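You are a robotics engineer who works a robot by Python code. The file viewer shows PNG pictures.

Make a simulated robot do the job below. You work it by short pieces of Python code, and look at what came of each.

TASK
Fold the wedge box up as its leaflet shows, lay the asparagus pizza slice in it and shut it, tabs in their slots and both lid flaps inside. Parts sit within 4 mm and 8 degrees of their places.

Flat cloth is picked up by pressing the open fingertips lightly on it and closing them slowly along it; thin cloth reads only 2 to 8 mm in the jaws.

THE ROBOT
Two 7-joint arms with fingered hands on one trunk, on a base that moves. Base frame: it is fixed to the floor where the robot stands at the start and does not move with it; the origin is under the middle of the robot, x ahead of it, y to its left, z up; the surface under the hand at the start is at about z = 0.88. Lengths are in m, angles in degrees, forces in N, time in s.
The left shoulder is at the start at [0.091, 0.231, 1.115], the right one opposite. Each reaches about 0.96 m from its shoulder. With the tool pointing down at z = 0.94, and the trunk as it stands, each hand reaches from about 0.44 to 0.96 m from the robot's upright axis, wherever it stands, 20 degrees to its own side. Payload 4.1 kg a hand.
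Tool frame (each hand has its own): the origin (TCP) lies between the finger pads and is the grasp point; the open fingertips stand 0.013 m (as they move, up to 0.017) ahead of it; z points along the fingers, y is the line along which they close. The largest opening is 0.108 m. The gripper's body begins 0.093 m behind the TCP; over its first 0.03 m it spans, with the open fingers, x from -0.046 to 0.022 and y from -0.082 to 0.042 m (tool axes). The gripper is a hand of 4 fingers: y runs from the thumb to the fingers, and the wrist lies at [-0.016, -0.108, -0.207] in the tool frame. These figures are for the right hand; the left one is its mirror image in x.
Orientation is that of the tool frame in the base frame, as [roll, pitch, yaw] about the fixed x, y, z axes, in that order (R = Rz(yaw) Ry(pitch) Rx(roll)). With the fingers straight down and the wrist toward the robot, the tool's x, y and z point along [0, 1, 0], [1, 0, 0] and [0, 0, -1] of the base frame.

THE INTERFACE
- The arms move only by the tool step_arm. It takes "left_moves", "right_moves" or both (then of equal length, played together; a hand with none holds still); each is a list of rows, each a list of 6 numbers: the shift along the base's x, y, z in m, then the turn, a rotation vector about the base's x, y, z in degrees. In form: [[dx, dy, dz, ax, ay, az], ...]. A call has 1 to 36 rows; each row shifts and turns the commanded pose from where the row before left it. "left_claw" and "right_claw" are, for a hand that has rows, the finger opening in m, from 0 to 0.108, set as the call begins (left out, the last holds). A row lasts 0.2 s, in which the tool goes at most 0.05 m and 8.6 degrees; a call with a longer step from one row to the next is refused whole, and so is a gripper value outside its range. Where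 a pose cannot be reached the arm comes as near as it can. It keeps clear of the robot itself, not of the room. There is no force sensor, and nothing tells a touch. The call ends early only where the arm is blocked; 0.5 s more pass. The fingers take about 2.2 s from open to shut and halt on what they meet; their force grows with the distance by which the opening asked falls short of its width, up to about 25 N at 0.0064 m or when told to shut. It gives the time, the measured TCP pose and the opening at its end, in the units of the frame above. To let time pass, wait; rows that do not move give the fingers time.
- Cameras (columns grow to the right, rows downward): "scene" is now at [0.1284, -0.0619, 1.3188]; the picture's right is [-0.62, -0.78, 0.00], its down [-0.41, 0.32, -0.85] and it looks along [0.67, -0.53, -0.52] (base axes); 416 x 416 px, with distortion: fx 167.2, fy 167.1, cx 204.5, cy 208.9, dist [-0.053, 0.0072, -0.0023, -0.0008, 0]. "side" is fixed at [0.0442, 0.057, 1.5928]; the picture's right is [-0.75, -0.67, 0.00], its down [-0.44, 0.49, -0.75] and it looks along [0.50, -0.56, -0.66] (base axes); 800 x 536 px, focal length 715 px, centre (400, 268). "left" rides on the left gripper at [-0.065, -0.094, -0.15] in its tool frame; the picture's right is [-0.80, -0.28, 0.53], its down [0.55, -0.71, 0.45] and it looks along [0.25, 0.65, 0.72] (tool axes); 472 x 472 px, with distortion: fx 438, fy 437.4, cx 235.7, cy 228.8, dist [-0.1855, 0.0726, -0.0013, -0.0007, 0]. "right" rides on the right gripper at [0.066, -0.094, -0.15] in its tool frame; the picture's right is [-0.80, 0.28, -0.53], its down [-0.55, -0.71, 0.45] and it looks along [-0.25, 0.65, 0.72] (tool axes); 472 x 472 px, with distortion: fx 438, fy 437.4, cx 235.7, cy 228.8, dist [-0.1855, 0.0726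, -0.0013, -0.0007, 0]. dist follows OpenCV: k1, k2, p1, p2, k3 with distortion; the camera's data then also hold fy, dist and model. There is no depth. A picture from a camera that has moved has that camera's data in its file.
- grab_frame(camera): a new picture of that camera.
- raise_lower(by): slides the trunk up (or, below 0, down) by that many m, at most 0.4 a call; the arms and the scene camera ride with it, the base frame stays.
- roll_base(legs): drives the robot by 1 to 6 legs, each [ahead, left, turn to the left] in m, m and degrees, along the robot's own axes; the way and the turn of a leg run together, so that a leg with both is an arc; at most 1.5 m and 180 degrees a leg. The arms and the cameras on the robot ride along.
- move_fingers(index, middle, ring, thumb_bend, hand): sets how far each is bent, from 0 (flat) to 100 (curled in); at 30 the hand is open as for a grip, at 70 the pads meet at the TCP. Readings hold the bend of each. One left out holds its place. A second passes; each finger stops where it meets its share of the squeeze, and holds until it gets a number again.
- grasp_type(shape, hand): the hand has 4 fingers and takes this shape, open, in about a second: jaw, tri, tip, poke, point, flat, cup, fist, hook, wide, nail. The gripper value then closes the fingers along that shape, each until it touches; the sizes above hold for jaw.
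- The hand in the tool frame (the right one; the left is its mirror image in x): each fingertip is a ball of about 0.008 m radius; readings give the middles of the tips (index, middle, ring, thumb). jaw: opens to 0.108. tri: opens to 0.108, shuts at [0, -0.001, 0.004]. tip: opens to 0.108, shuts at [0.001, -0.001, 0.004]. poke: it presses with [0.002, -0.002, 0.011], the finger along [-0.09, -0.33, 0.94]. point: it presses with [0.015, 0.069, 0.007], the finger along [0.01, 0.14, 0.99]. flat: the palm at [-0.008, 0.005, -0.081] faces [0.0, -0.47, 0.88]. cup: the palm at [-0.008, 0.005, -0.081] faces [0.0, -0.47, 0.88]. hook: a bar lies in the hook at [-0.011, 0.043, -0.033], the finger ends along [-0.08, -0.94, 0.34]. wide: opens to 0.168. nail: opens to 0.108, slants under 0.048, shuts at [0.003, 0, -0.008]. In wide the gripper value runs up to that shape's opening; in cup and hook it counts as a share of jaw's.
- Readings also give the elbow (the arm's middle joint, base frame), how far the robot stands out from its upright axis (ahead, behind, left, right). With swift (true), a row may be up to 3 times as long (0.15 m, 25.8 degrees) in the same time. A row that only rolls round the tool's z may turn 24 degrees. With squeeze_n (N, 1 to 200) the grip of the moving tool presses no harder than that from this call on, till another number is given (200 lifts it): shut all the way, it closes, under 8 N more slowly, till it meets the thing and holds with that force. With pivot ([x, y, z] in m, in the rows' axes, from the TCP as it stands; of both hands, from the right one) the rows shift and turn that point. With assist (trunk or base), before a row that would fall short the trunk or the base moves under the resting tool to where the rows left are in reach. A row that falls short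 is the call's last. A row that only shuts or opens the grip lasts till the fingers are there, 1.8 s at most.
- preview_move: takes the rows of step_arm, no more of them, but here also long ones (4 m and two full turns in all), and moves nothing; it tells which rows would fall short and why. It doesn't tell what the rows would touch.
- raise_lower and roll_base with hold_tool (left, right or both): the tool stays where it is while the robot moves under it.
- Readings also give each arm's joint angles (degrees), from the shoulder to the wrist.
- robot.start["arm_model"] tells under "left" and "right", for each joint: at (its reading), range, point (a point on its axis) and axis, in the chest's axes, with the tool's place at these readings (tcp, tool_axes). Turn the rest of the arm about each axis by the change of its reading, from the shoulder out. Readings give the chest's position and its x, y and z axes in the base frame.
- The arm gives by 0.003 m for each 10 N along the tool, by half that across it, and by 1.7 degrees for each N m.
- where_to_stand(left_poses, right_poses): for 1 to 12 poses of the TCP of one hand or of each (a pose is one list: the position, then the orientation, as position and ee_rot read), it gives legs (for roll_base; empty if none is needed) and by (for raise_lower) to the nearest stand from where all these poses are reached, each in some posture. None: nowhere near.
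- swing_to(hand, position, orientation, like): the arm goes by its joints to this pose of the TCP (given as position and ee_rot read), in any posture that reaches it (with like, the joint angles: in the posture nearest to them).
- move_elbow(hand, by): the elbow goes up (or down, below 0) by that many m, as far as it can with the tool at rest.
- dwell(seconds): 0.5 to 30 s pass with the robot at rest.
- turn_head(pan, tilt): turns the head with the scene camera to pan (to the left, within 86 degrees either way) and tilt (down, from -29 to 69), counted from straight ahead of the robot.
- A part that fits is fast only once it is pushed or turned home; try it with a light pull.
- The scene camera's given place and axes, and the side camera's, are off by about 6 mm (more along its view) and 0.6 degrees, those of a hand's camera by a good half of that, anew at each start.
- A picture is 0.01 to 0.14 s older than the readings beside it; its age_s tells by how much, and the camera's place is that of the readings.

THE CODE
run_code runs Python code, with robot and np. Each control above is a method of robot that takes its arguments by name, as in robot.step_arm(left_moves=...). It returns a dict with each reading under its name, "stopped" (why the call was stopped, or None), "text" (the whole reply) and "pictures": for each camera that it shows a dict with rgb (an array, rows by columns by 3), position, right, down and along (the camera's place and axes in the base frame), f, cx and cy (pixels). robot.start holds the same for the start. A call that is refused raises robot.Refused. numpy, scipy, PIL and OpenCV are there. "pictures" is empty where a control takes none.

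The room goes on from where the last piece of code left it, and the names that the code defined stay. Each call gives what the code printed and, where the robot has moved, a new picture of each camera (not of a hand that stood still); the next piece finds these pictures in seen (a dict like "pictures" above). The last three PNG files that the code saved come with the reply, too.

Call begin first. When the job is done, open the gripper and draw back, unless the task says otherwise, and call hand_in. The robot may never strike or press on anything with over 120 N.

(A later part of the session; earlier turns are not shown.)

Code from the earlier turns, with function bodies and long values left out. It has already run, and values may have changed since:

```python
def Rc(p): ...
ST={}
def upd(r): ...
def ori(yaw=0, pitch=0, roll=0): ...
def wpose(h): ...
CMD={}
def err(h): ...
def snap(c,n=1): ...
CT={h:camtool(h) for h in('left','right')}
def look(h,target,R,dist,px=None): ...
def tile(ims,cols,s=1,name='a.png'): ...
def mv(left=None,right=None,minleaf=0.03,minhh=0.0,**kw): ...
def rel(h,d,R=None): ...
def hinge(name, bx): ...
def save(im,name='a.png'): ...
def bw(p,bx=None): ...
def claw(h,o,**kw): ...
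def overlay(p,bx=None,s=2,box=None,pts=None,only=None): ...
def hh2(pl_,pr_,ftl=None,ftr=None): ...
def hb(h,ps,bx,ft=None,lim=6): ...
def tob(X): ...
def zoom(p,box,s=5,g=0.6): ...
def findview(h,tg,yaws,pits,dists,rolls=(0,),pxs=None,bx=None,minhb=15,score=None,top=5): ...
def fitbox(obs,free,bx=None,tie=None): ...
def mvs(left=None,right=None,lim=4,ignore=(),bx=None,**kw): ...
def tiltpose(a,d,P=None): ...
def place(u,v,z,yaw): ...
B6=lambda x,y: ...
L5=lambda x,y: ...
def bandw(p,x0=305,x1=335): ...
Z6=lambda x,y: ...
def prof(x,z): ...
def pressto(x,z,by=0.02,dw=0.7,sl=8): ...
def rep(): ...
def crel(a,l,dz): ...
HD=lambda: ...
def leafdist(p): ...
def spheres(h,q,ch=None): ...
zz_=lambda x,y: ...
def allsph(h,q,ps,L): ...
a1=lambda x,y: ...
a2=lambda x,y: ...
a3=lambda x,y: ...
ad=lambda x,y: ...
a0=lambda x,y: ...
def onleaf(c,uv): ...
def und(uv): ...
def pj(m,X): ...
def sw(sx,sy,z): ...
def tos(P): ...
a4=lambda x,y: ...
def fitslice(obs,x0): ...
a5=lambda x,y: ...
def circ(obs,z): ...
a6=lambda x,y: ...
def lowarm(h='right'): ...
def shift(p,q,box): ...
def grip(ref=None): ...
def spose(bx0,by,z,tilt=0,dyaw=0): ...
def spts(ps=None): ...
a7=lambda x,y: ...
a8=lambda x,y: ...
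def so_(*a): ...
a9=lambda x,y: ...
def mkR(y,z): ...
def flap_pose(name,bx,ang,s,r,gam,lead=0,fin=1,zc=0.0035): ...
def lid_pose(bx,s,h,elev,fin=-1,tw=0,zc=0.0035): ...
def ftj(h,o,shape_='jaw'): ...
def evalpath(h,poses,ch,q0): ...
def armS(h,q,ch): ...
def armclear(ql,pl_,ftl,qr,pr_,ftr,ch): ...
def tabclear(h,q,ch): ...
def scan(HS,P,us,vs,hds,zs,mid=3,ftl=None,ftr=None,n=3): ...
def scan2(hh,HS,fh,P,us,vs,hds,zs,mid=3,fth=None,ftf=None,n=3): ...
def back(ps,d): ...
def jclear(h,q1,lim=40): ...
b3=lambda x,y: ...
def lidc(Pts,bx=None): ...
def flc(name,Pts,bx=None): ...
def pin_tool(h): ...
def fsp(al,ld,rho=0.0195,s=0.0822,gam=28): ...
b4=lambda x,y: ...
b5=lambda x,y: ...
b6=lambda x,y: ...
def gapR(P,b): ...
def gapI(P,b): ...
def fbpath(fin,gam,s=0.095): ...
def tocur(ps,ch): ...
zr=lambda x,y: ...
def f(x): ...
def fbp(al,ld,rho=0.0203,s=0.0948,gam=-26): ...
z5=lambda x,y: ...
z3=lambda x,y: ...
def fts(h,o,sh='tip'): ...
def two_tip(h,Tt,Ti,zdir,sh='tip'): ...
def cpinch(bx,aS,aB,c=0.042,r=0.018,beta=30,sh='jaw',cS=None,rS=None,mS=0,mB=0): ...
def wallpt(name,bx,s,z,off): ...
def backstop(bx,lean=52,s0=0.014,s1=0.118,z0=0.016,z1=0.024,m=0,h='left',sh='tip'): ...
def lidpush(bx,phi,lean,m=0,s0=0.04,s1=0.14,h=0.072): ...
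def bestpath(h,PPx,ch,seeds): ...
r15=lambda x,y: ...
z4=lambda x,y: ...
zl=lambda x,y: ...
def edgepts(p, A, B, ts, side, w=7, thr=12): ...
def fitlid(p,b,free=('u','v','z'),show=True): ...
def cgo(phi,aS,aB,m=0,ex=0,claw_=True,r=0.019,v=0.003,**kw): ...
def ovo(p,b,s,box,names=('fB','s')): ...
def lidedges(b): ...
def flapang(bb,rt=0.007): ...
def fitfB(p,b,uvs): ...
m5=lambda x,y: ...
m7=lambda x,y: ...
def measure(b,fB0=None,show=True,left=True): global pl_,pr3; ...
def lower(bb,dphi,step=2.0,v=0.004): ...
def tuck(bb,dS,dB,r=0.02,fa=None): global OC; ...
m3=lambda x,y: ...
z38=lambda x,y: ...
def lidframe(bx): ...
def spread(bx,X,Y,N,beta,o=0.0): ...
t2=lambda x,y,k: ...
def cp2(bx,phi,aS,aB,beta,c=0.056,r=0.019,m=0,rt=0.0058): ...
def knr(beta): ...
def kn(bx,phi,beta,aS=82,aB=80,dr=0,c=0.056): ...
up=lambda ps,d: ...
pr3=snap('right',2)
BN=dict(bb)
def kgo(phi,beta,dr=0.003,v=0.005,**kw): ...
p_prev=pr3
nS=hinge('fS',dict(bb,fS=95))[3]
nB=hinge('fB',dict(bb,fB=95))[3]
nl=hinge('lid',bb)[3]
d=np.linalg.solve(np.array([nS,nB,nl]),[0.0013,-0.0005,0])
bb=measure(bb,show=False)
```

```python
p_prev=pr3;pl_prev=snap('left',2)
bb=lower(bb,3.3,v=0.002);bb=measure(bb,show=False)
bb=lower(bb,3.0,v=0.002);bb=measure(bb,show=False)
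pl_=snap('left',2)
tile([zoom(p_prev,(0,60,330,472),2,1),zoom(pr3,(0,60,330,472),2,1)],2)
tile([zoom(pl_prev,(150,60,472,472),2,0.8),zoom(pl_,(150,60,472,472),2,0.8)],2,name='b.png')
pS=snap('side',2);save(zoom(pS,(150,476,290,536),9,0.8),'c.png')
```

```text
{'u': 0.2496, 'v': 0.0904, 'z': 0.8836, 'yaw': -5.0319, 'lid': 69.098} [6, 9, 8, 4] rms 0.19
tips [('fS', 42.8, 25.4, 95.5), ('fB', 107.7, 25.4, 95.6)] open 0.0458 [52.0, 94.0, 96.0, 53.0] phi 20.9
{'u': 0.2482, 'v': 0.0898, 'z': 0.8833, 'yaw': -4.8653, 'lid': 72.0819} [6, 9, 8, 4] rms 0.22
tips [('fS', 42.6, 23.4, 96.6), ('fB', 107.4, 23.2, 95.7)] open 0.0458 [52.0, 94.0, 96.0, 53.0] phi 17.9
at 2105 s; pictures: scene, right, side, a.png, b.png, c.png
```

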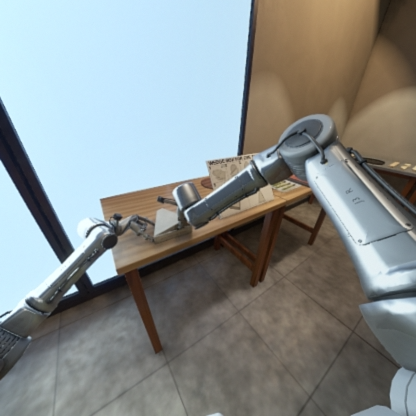

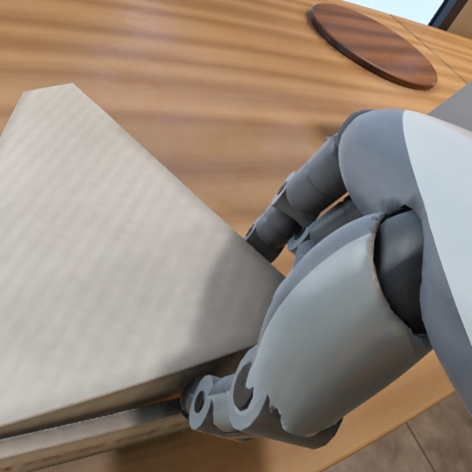

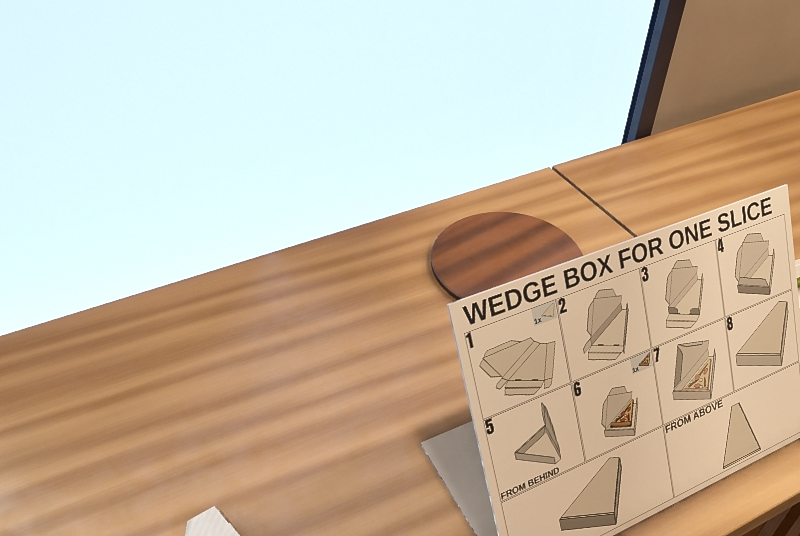

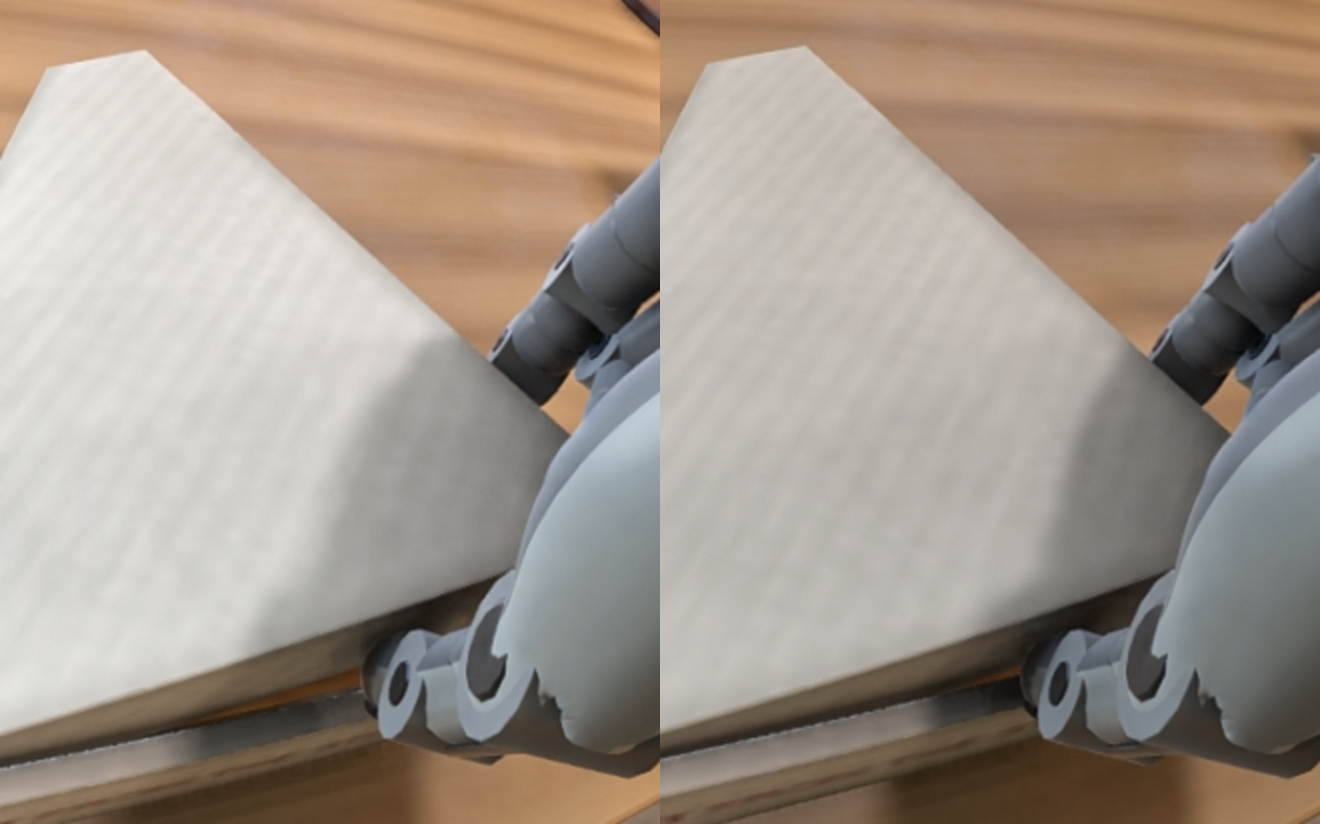

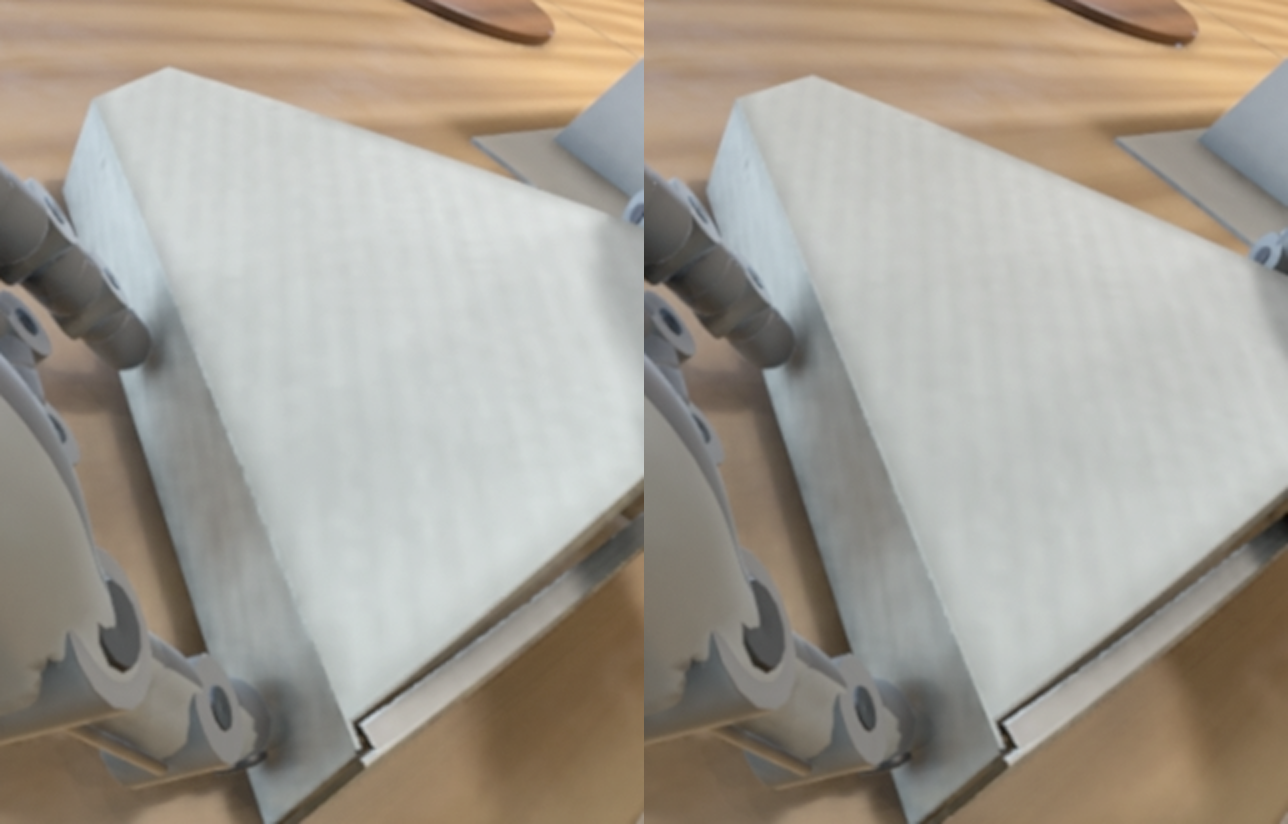

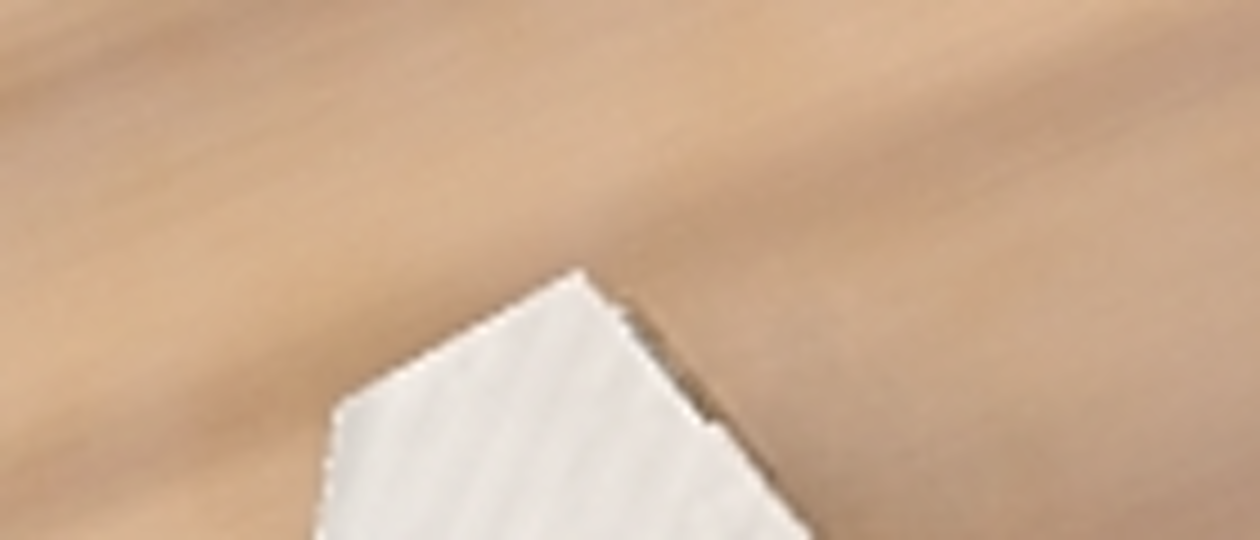

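```python
claw('right',0.092);upd(robot.dwell(seconds=1))
bb=measure(bb,show=False)
print(hb('right',CMD['right'],dict(bb,lid=78,fS=90,fB=90),lim=8))
bb=lower(bb,3,v=0.002);bb=measure(bb,show=False)
bb=lower(bb,3,v=0.002);bb=measure(bb,show=False)
pS=snap('side',2);save(zoom(pS,(150,476,290,536),9,0.8),'c.png')
save(zoom(pr3,(0,60,330,472),3,0.9))
```

```text
{'u': 0.248, 'v': 0.0895, 'z': 0.8833, 'yaw': -5.0096, 'lid': 72.2003} [5, 9, 8, 4] rms 0.22
tips [('fS', 56.2, 29.7, 58.4), ('fB', 94.5, 32.4, 58.2)] open 0.0926 [36.0, 93.0, 95.0, 36.0] phi 17.8
{'lid': {'f2m': 7}, 'B': {'ttip': 7}}
{'u': 0.2485, 'v': 0.0896, 'z': 0.883, 'yaw': -4.9186, 'lid': 75.3917} [6, 9, 8, 4] rms 0.23
tips [('fS', 56.5, 30.8, 59.7), ('fB', 93.4, 32.6, 60.7)] open 0.0926 [36.0, 93.0, 95.0, 36.0] phi 14.6
{'u': 0.248, 'v': 0.0886, 'z': 0.8832, 'yaw': -4.8951, 'lid': 78.2604} [5, 9, 8, 4] rms 0.25
tips [('fS', 57.7, 28.9, 62.2), ('fB', 91.7, 32.5, 60.8)] open 0.0926 [36.0, 93.0, 95.0, 36.0] phi 11.7
at 2113 s; pictures: scene, right, side, c.png, a.png
```

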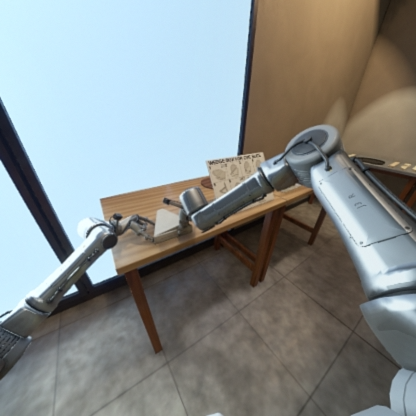

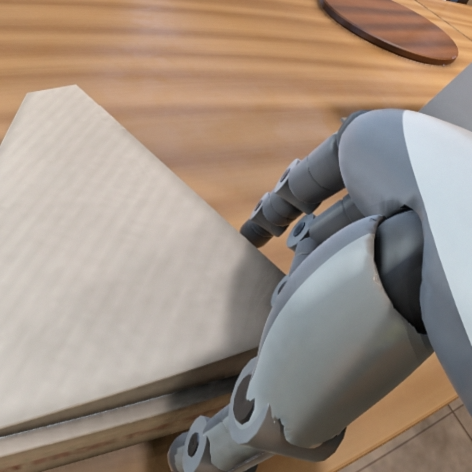

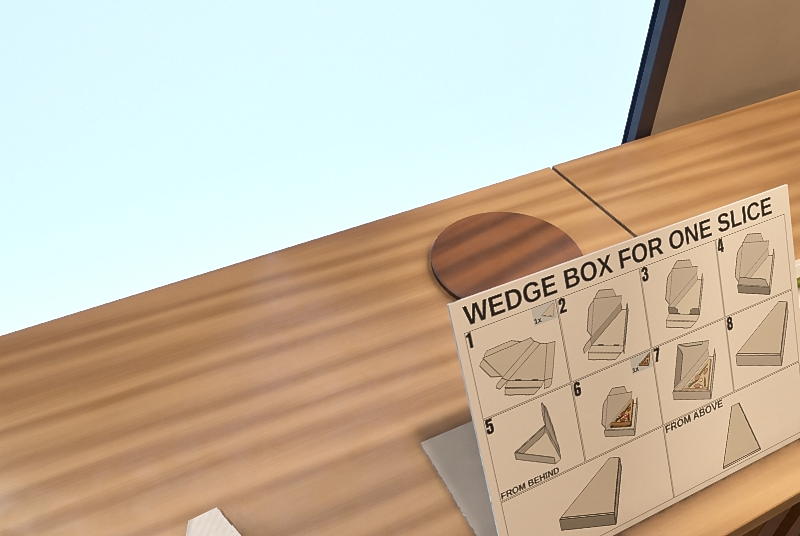

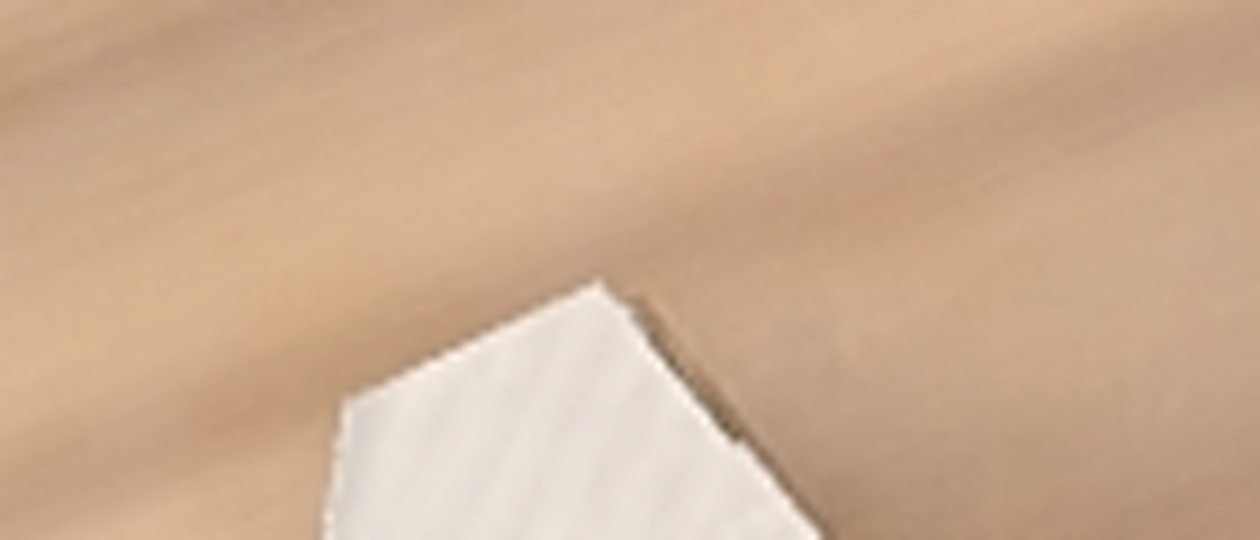

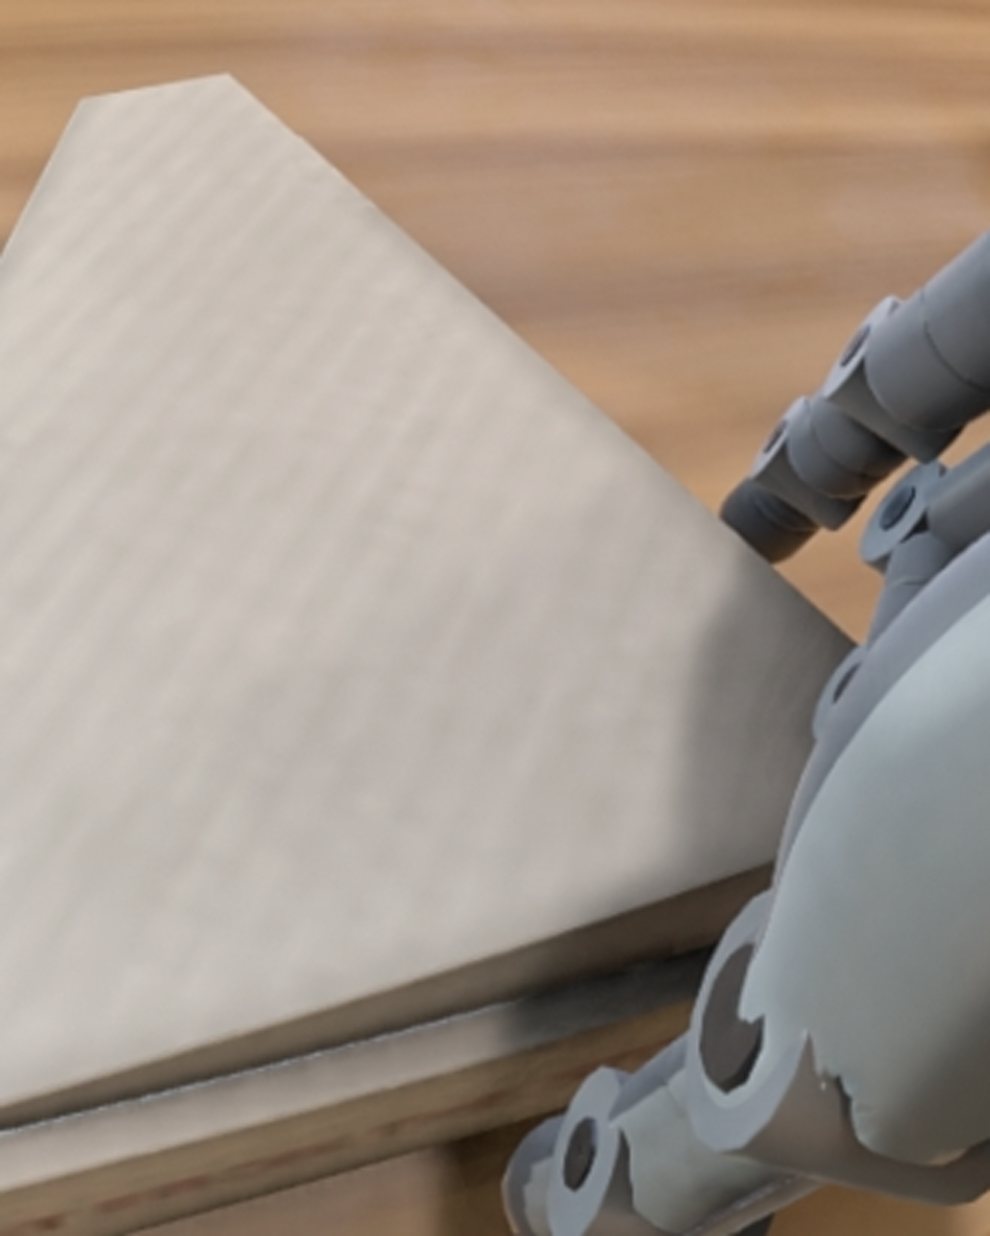

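```python
b12=dict(bb)
lower(bb,-4,v=0.003);bb=measure(dict(b12,lid=b12['lid']-1),show=False)
nl=hinge('lid',bb)[3]
mv(right=rel('right',-nl*0.03),v=0.006,quiet=True);bb=measure(bb,show=False)
BX=dict(bb,fS=90,fB=90)
mvs(right=rel('right',[0,0,0.05]),lim=2,quiet=True)
VR2=look('right',bw([0.09,-0.03,0.04]),ori(25,15,25),0.27);print(VR2[0],tob(VR2[0]+VR2[1].apply(CT['right'][0])))
mvs(right=VR2,lim=10)
pA=snap('right',3)
save(zoom(pA,(0,60,330,442),3.7,0.7))
```

```text
{'u': 0.2484, 'v': 0.0898, 'z': 0.8808, 'yaw': -4.918, 'lid': 77.7714} [4, 9, 8, 4] rms 0.98
tips [('fS', 55.7, 24.8, 45.5), ('fB', 95.5, 27.5, 50.3)] open 0.0926 [36.0, 93.0, 95.0, 36.0] phi 12.2
{'u': 0.2486, 'v': 0.0897, 'z': 0.8826, 'yaw': -4.8679, 'lid': 78.1099} [2, 9, 8, 4] rms 0.25
tips [('fS', 56.1, 25.4, -25.7), ('fB', 94.6, 24.2, -16.3)] open 0.0926 [36.0, 93.0, 95.0, 36.0] phi 11.9
[ 0.3046 -0.0493  0.9451] [-0.0444 -0.2039  0.1969]
right at [ 0.3029 -0.0517  0.9414] err mm [-1.7 -2.4 -3.7] deg [0.2 0.2 0.3] bend [36.0, 93.0, 95.0, 36.0] elb [-0.11 -0.12  1.18] q [  96   34 -140   46   40   55  102]
at 2120 s; pictures: scene, right, side, a.png
```

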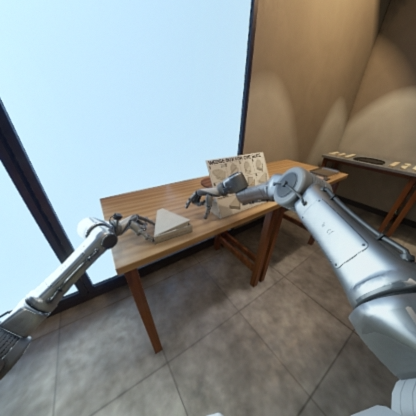

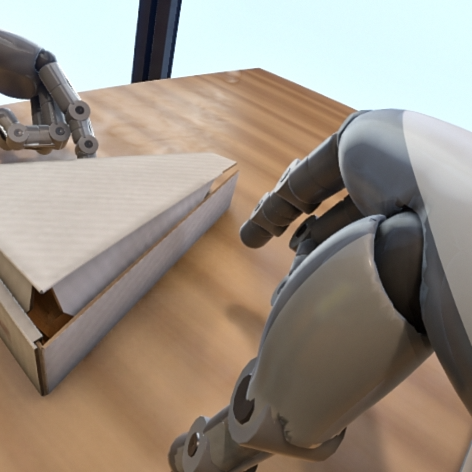

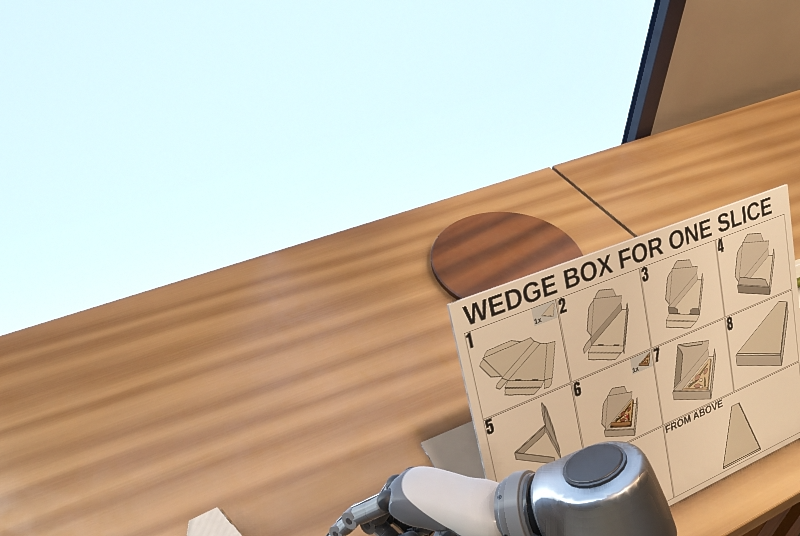

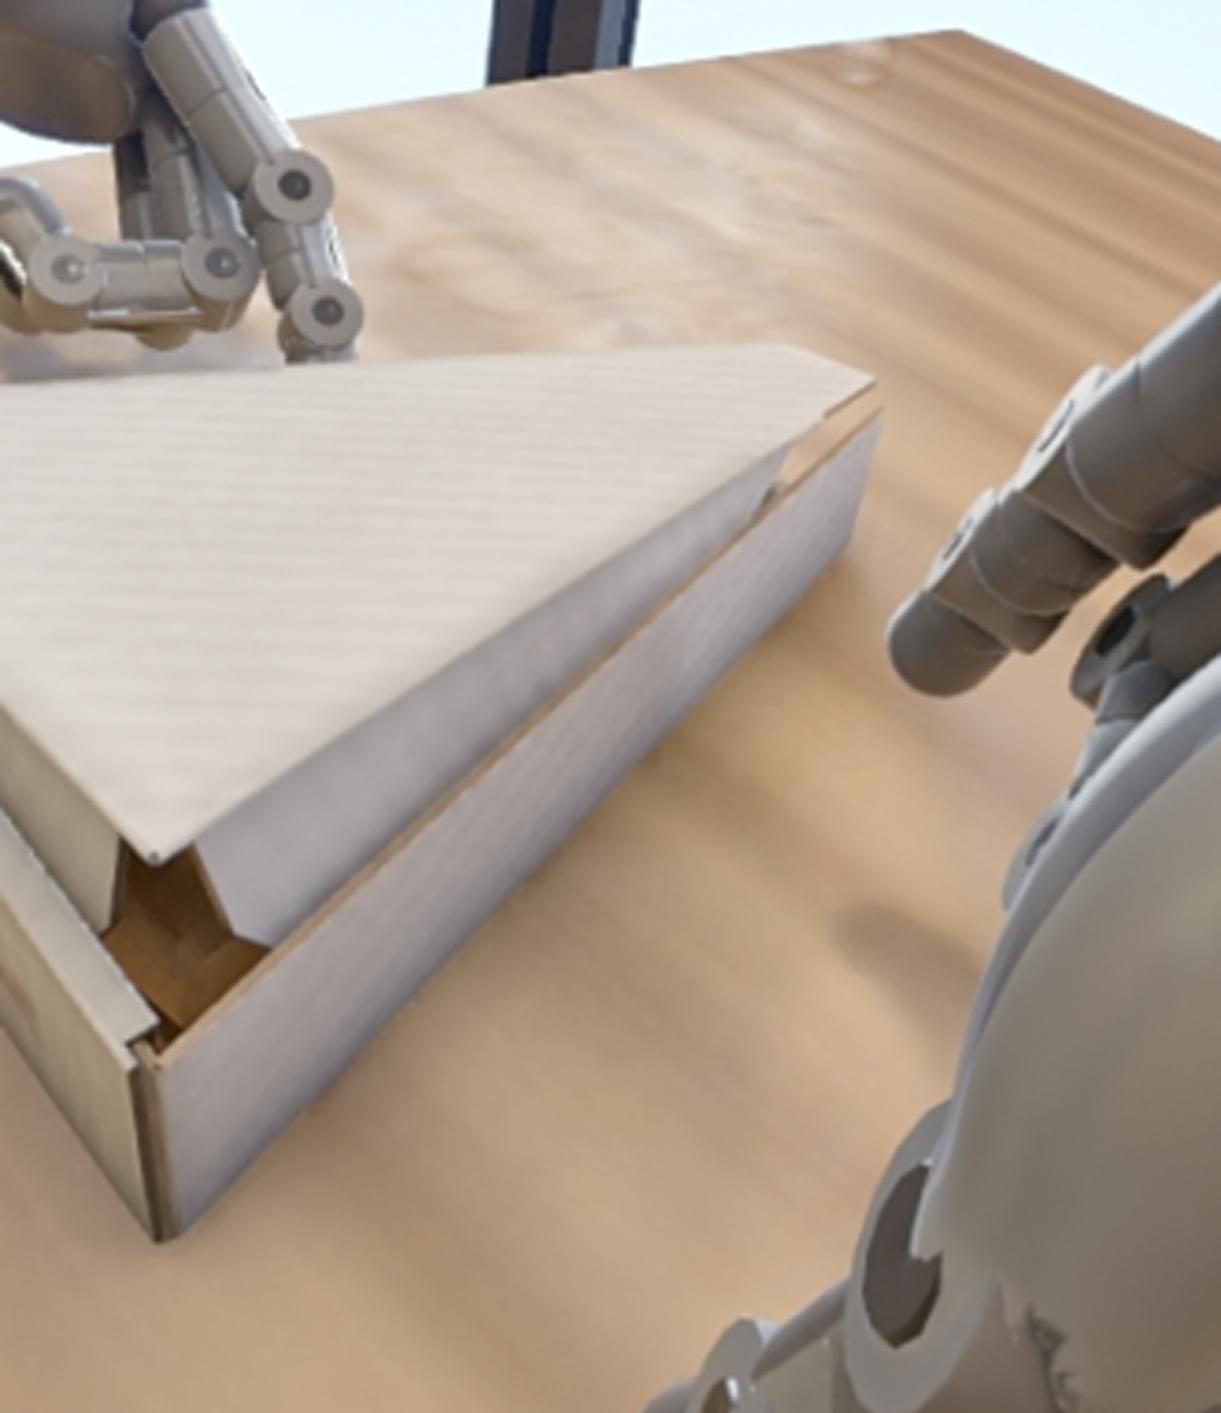

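```python
z37=lambda x,y:((x+.5)/3.7-.5,(y+.5)/3.7-.5+60)
ob=[(pA,'lid',2,z37(157,855)),(pA,'lid',1,z37(875,378)),(pA,'lid',0,z37(788,344)),(pA,'R',1,z37(884,411)),(pA,'R',0,z37(850,545)),(pA,'R',3,z37(177,1238)),(pA,'R',2,z37(162,1066)),(pA,'B',1,z37(157,1242)),(pA,'B',2,z37(131,1066))]
BR_=fitbox(ob,['u','v','z','yaw','lid','R'],BX);bq=fitbox(ob,['u','v','z','yaw','lid','R','L','B'],BX)
nL=hinge('L',BX)[3]
mv(left=rel('left',-nL*0.02),v=0.006,quiet=True)
BL=dict(BX,u=0.248,v=0.087,z=0.880,yaw=-4.7)
LPs=lambda phi,m=0:lidpush(BL,phi,35,m=m,s0=0.05,s1=0.108,h=0.092)
P0,o=LPs(12,0.012);print(o,P0[0],hh2(P0,wpose('right')))
mvs(left=rel('left',[0,0,0.08]),lim=5,quiet=True)
claw('left',float(o))
mvs(left=(P0[0]+[0,0,0.025],P0[1]),lim=8,quiet=True)
mvs(left=P0,lim=4,v=0.01)
pl_=snap('left',2);pA=snap('right',2)
tile([overlay(pl_,BL,s=1.5,only=['lid','L','s']),overlay(pA,BR_,s=1.5,only=['lid','R','B'])],2)
```

```text
{'u': 0.2497, 'v': 0.0872, 'z': 0.8796, 'yaw': -3.9531, 'lid': 80.9303, 'R': 89.4018} res [ 1.1 -0.1  0.3  0.4 -3.2 -0.6  1.6  0.3  1.3 -0.  -0.6 -1.3 -1.4  0.5  0.4  0.   0.4  0.7]
{'u': 0.2491, 'v': 0.0869, 'z': 0.8801, 'yaw': -3.7321, 'lid': 76.2478, 'R': 88.9304, 'L': 93.9557, 'B': 90.1136} res [ 1.3 -0.2  1.   0.8 -2.8  0.2  1.2 -0.3  0.6 -0.7 -0.8 -1.2 -1.1  0.7  0.2  0.1  0.2  0.5]
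0.04233257313012929 [0.2975 0.0633 0.9584] (55, 'f0tip', 'f0tip')
left at [0.2977 0.0611 0.9591] err mm [ 0.2 -2.2  0.7] deg [ 0. -0. -0.] bend [54.0, 93.0, 95.0, 54.0] elb [0.11 0.51 0.98] q [ 59  30 -39  94  45 -69  74]
at 2128 s; pictures: scene, left, side, a.png
```

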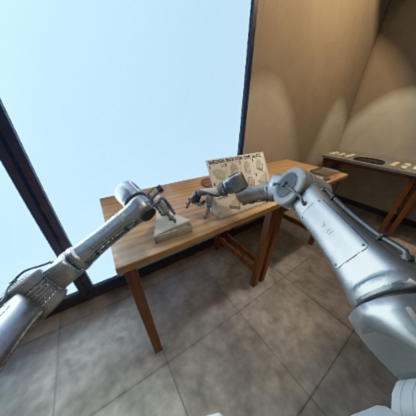

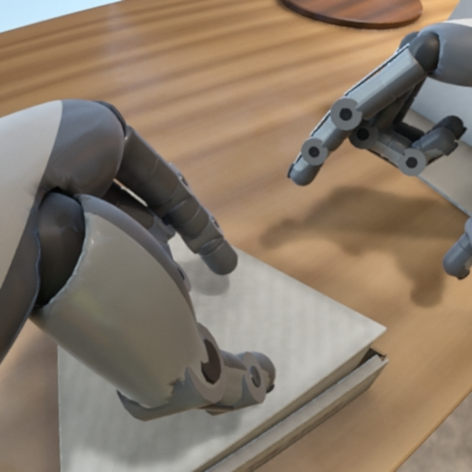

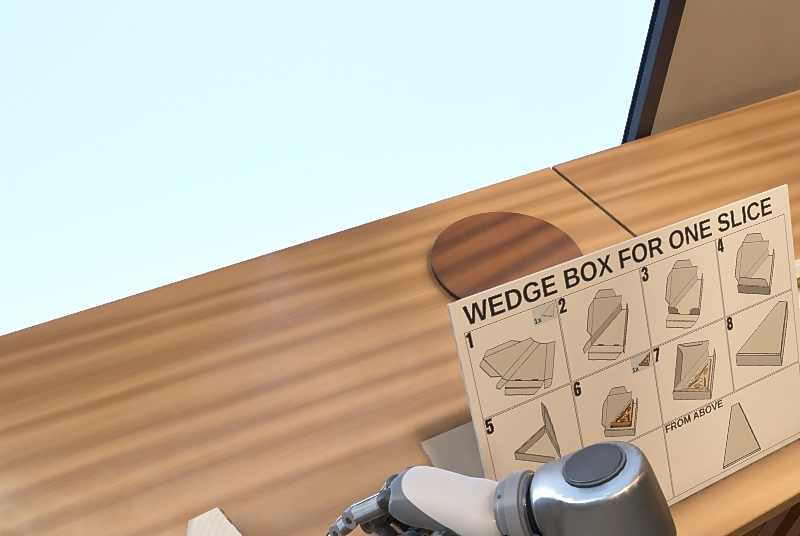

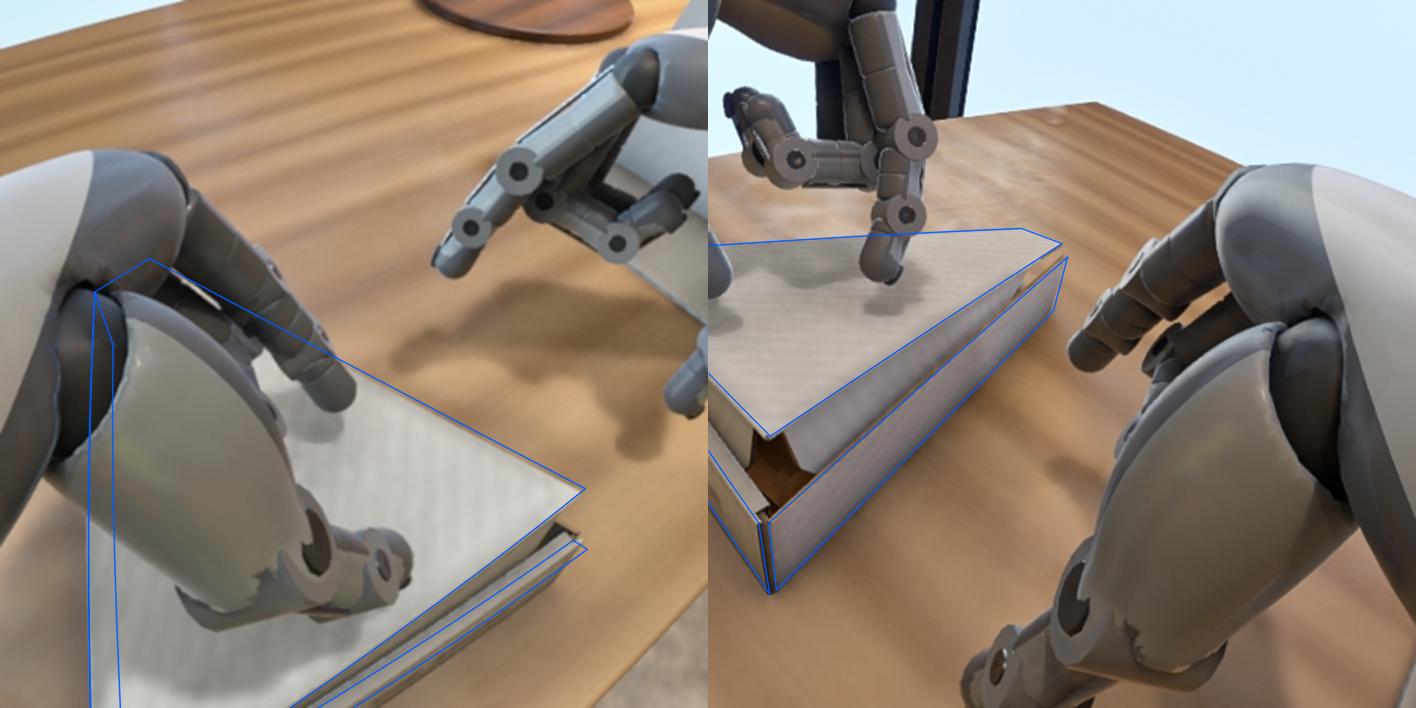

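```python
ims=[]
for phi in(9,4,1):
    mv(left=LPs(phi)[0],v=0.003,w=1,quiet=True);upd(robot.dwell(seconds=0.6))
    pA=snap('right',2);ims.append(zoom(pA,(0,130,250,410),2,0.7)[:,:470])
err('left');tile(ims,3)
```

```text
left at [0.2959 0.0562 0.9314] err mm [ 0.9 -1.5  2.1] deg [0.  0.1 0. ] bend [54.0, 93.0, 95.0, 55.0] elb [0.11 0.51 0.97] q [ 57  29 -41  92  43 -66  74]
at 2133 s; pictures: scene, left, side, a.png
```

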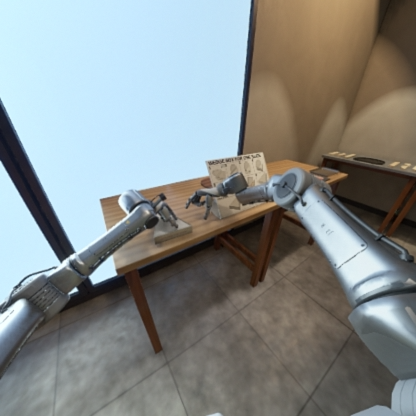

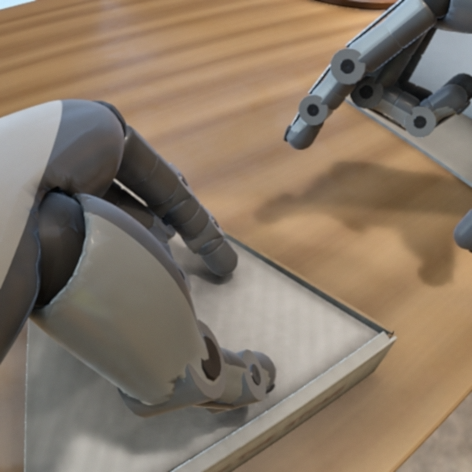

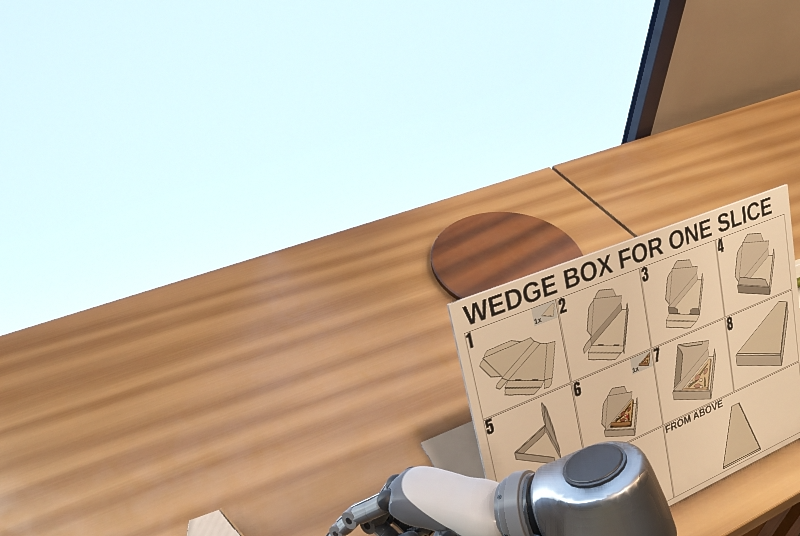

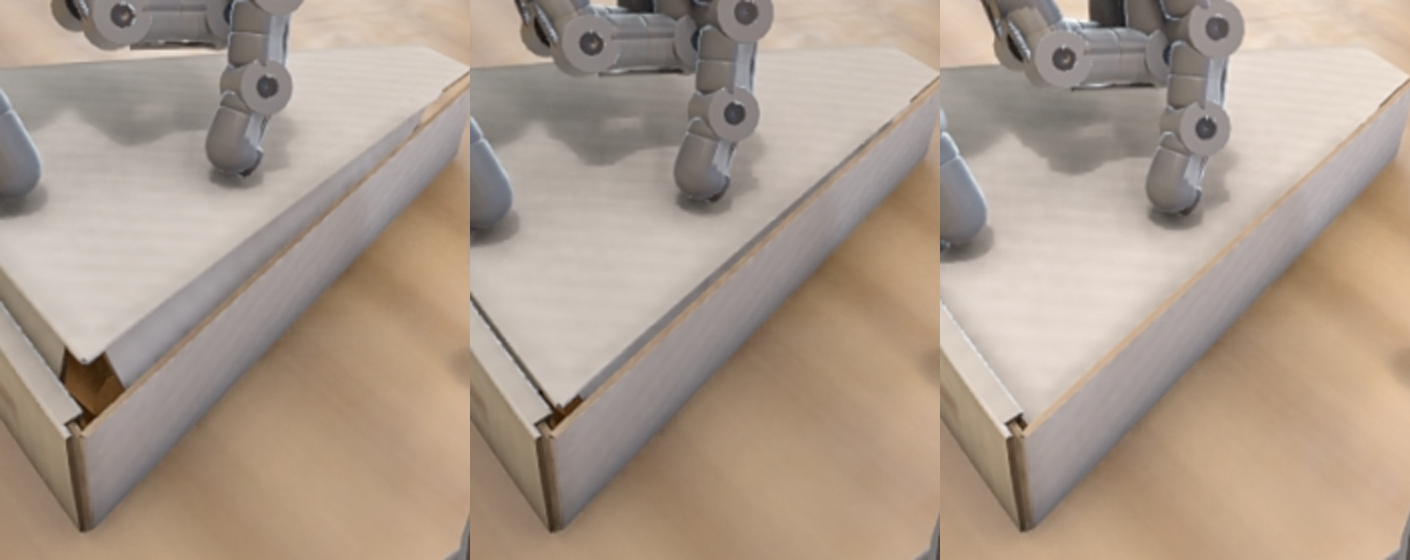

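```python
mv(left=rel('left',[0,0,0.006]),v=0.001,quiet=True)
mv(left=rel('left',[0,0.01,0.05]),v=0.01)
ims=[]
for t in(0.5,10,30):
    upd(robot.dwell(seconds=t))
    if t==30: upd(robot.dwell(seconds=30))
    pA=snap('right',3);ims.append(zoom(pA,(0,130,250,410),2,0.7)[:,:470])
tile(ims,3);save(zoom(pA,(0,130,260,410),5,0.7),'b.png')
```

```text
left at [0.2965 0.0656 0.9861] err mm [ 1.4 -2.1  0.8] deg [ 0.  -0.   0.1] bend [54.0, 93.0, 95.0, 53.0] elb [0.12 0.51 1.  ] q [ 61  31 -39  95  47 -71  74]
at 2207 s; pictures: scene, left, side, a.png, b.png
```

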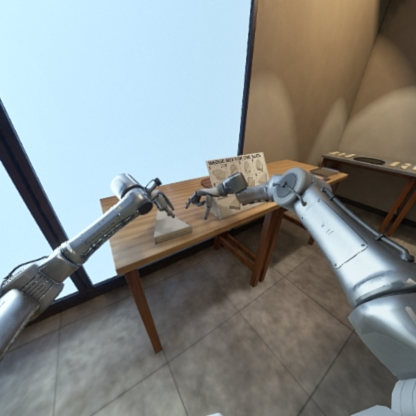

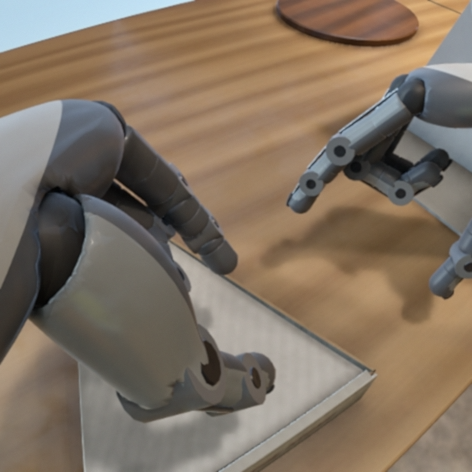

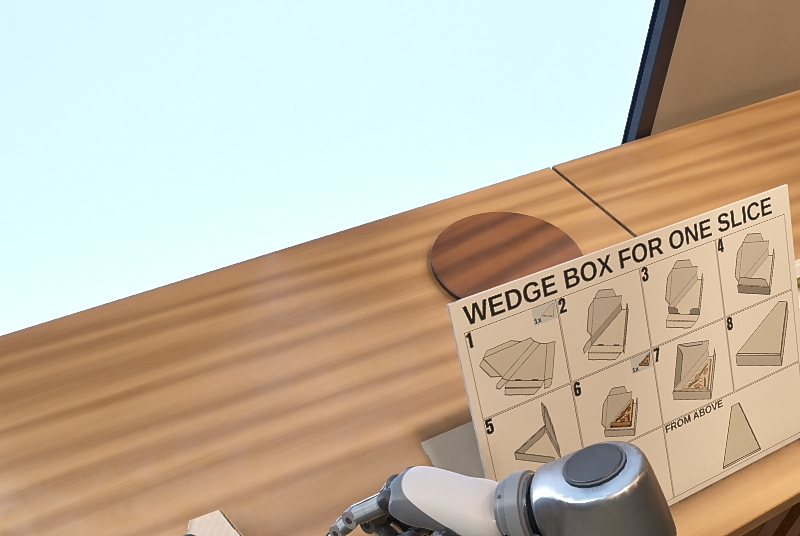

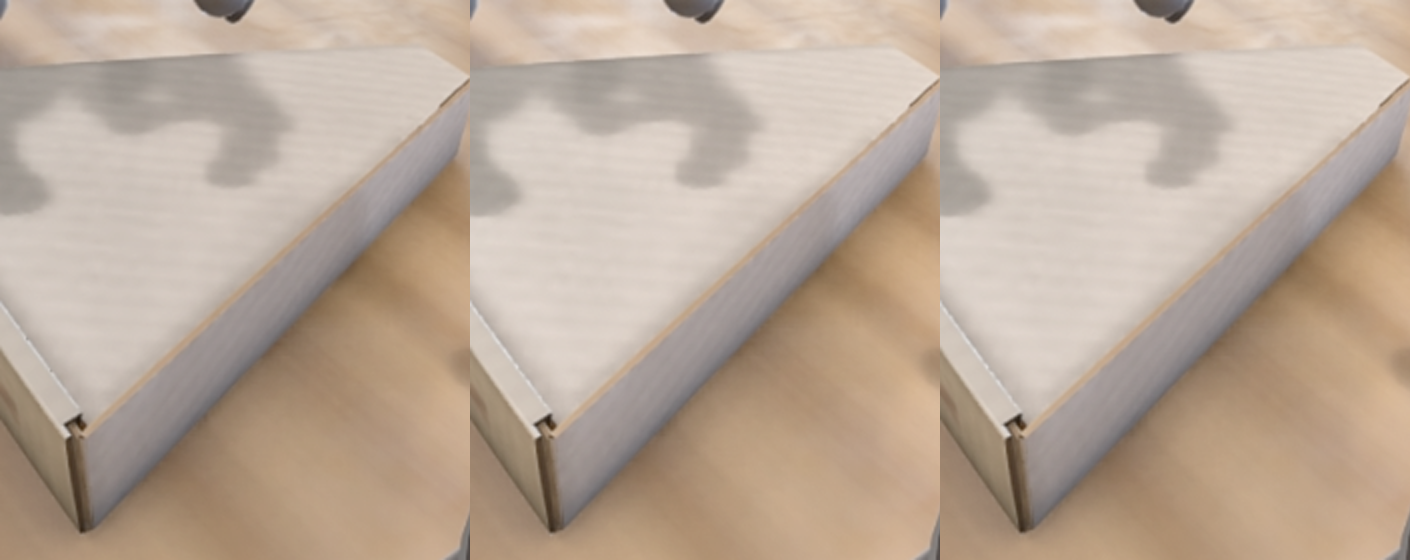

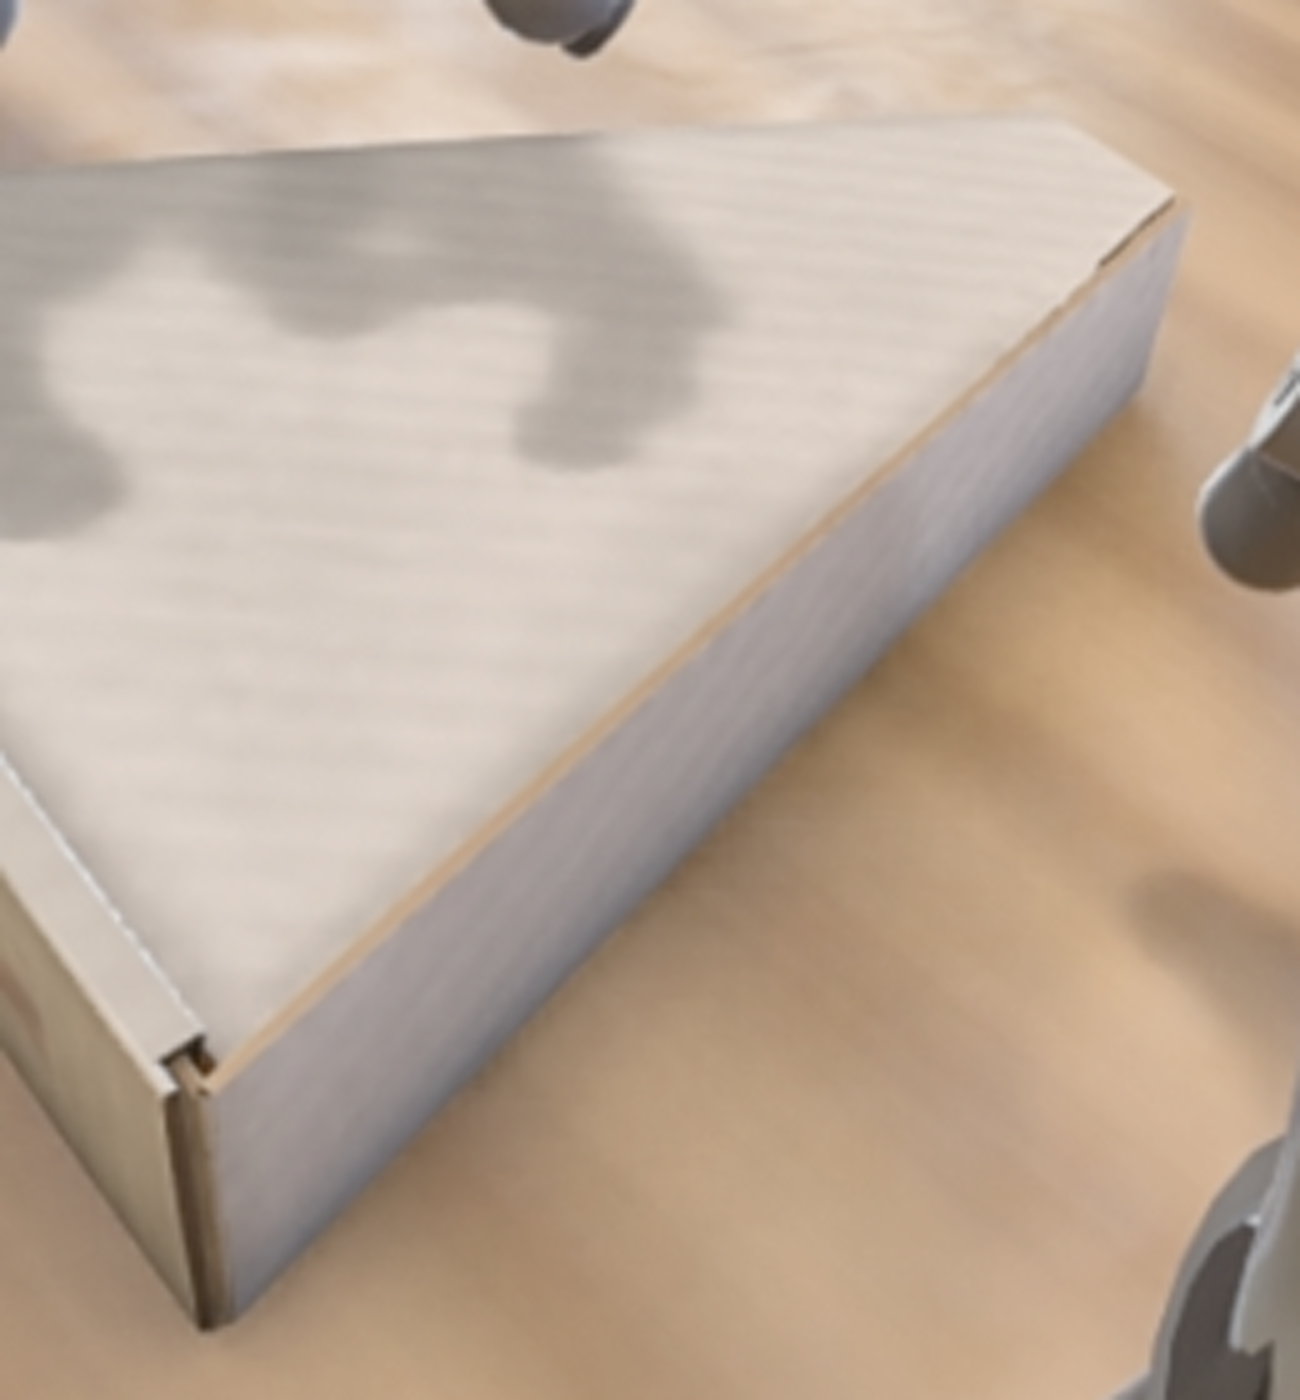

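```python
BX=dict(BR_,lid=90.5,R=90,fS=88,fB=88)
mvs(right=rel('right',[-0.02,0,0.10]),lim=8,quiet=True)
V=findview('left',bw([0.03,-0.06,0.035]),[-110,-95,-80,-65,-50],[15,30,45,60],[0.17,0.2],rolls=(0,-20,20),pxs=[(360,230),(380,330)],minhb=12,score=lambda c:-tob(c)[2]+0.3*tob(c)[0],top=6)
```

```text
(np.float64(-0.1019409704015635), -110, 45, 20, 0.2, (380, 330), array([-0.0029,  0.1259,  0.1011]))
(np.float64(-0.11603795061111351), -95, 45, 20, 0.2, (380, 330), array([-0.0499,  0.111 ,  0.1011]))
(np.float64(-0.1285020524388242), -80, 45, 20, 0.2, (380, 330), array([-0.0914,  0.0845,  0.1011]))
(np.float64(-0.13802593915377176), -95, 30, 20, 0.17, (380, 330), array([-0.0382,  0.0659,  0.1266]))
(np.float64(-0.13848386794303927), -65, 45, 20, 0.2, (380, 330), array([-0.1247,  0.0482,  0.1011]))
(np.float64(-0.14271432647091709), -110, 30, 0, 0.2, (380, 330), array([0.0529, 0.0956, 0.1586]))
at 2208 s; pictures: scene, right, side
```

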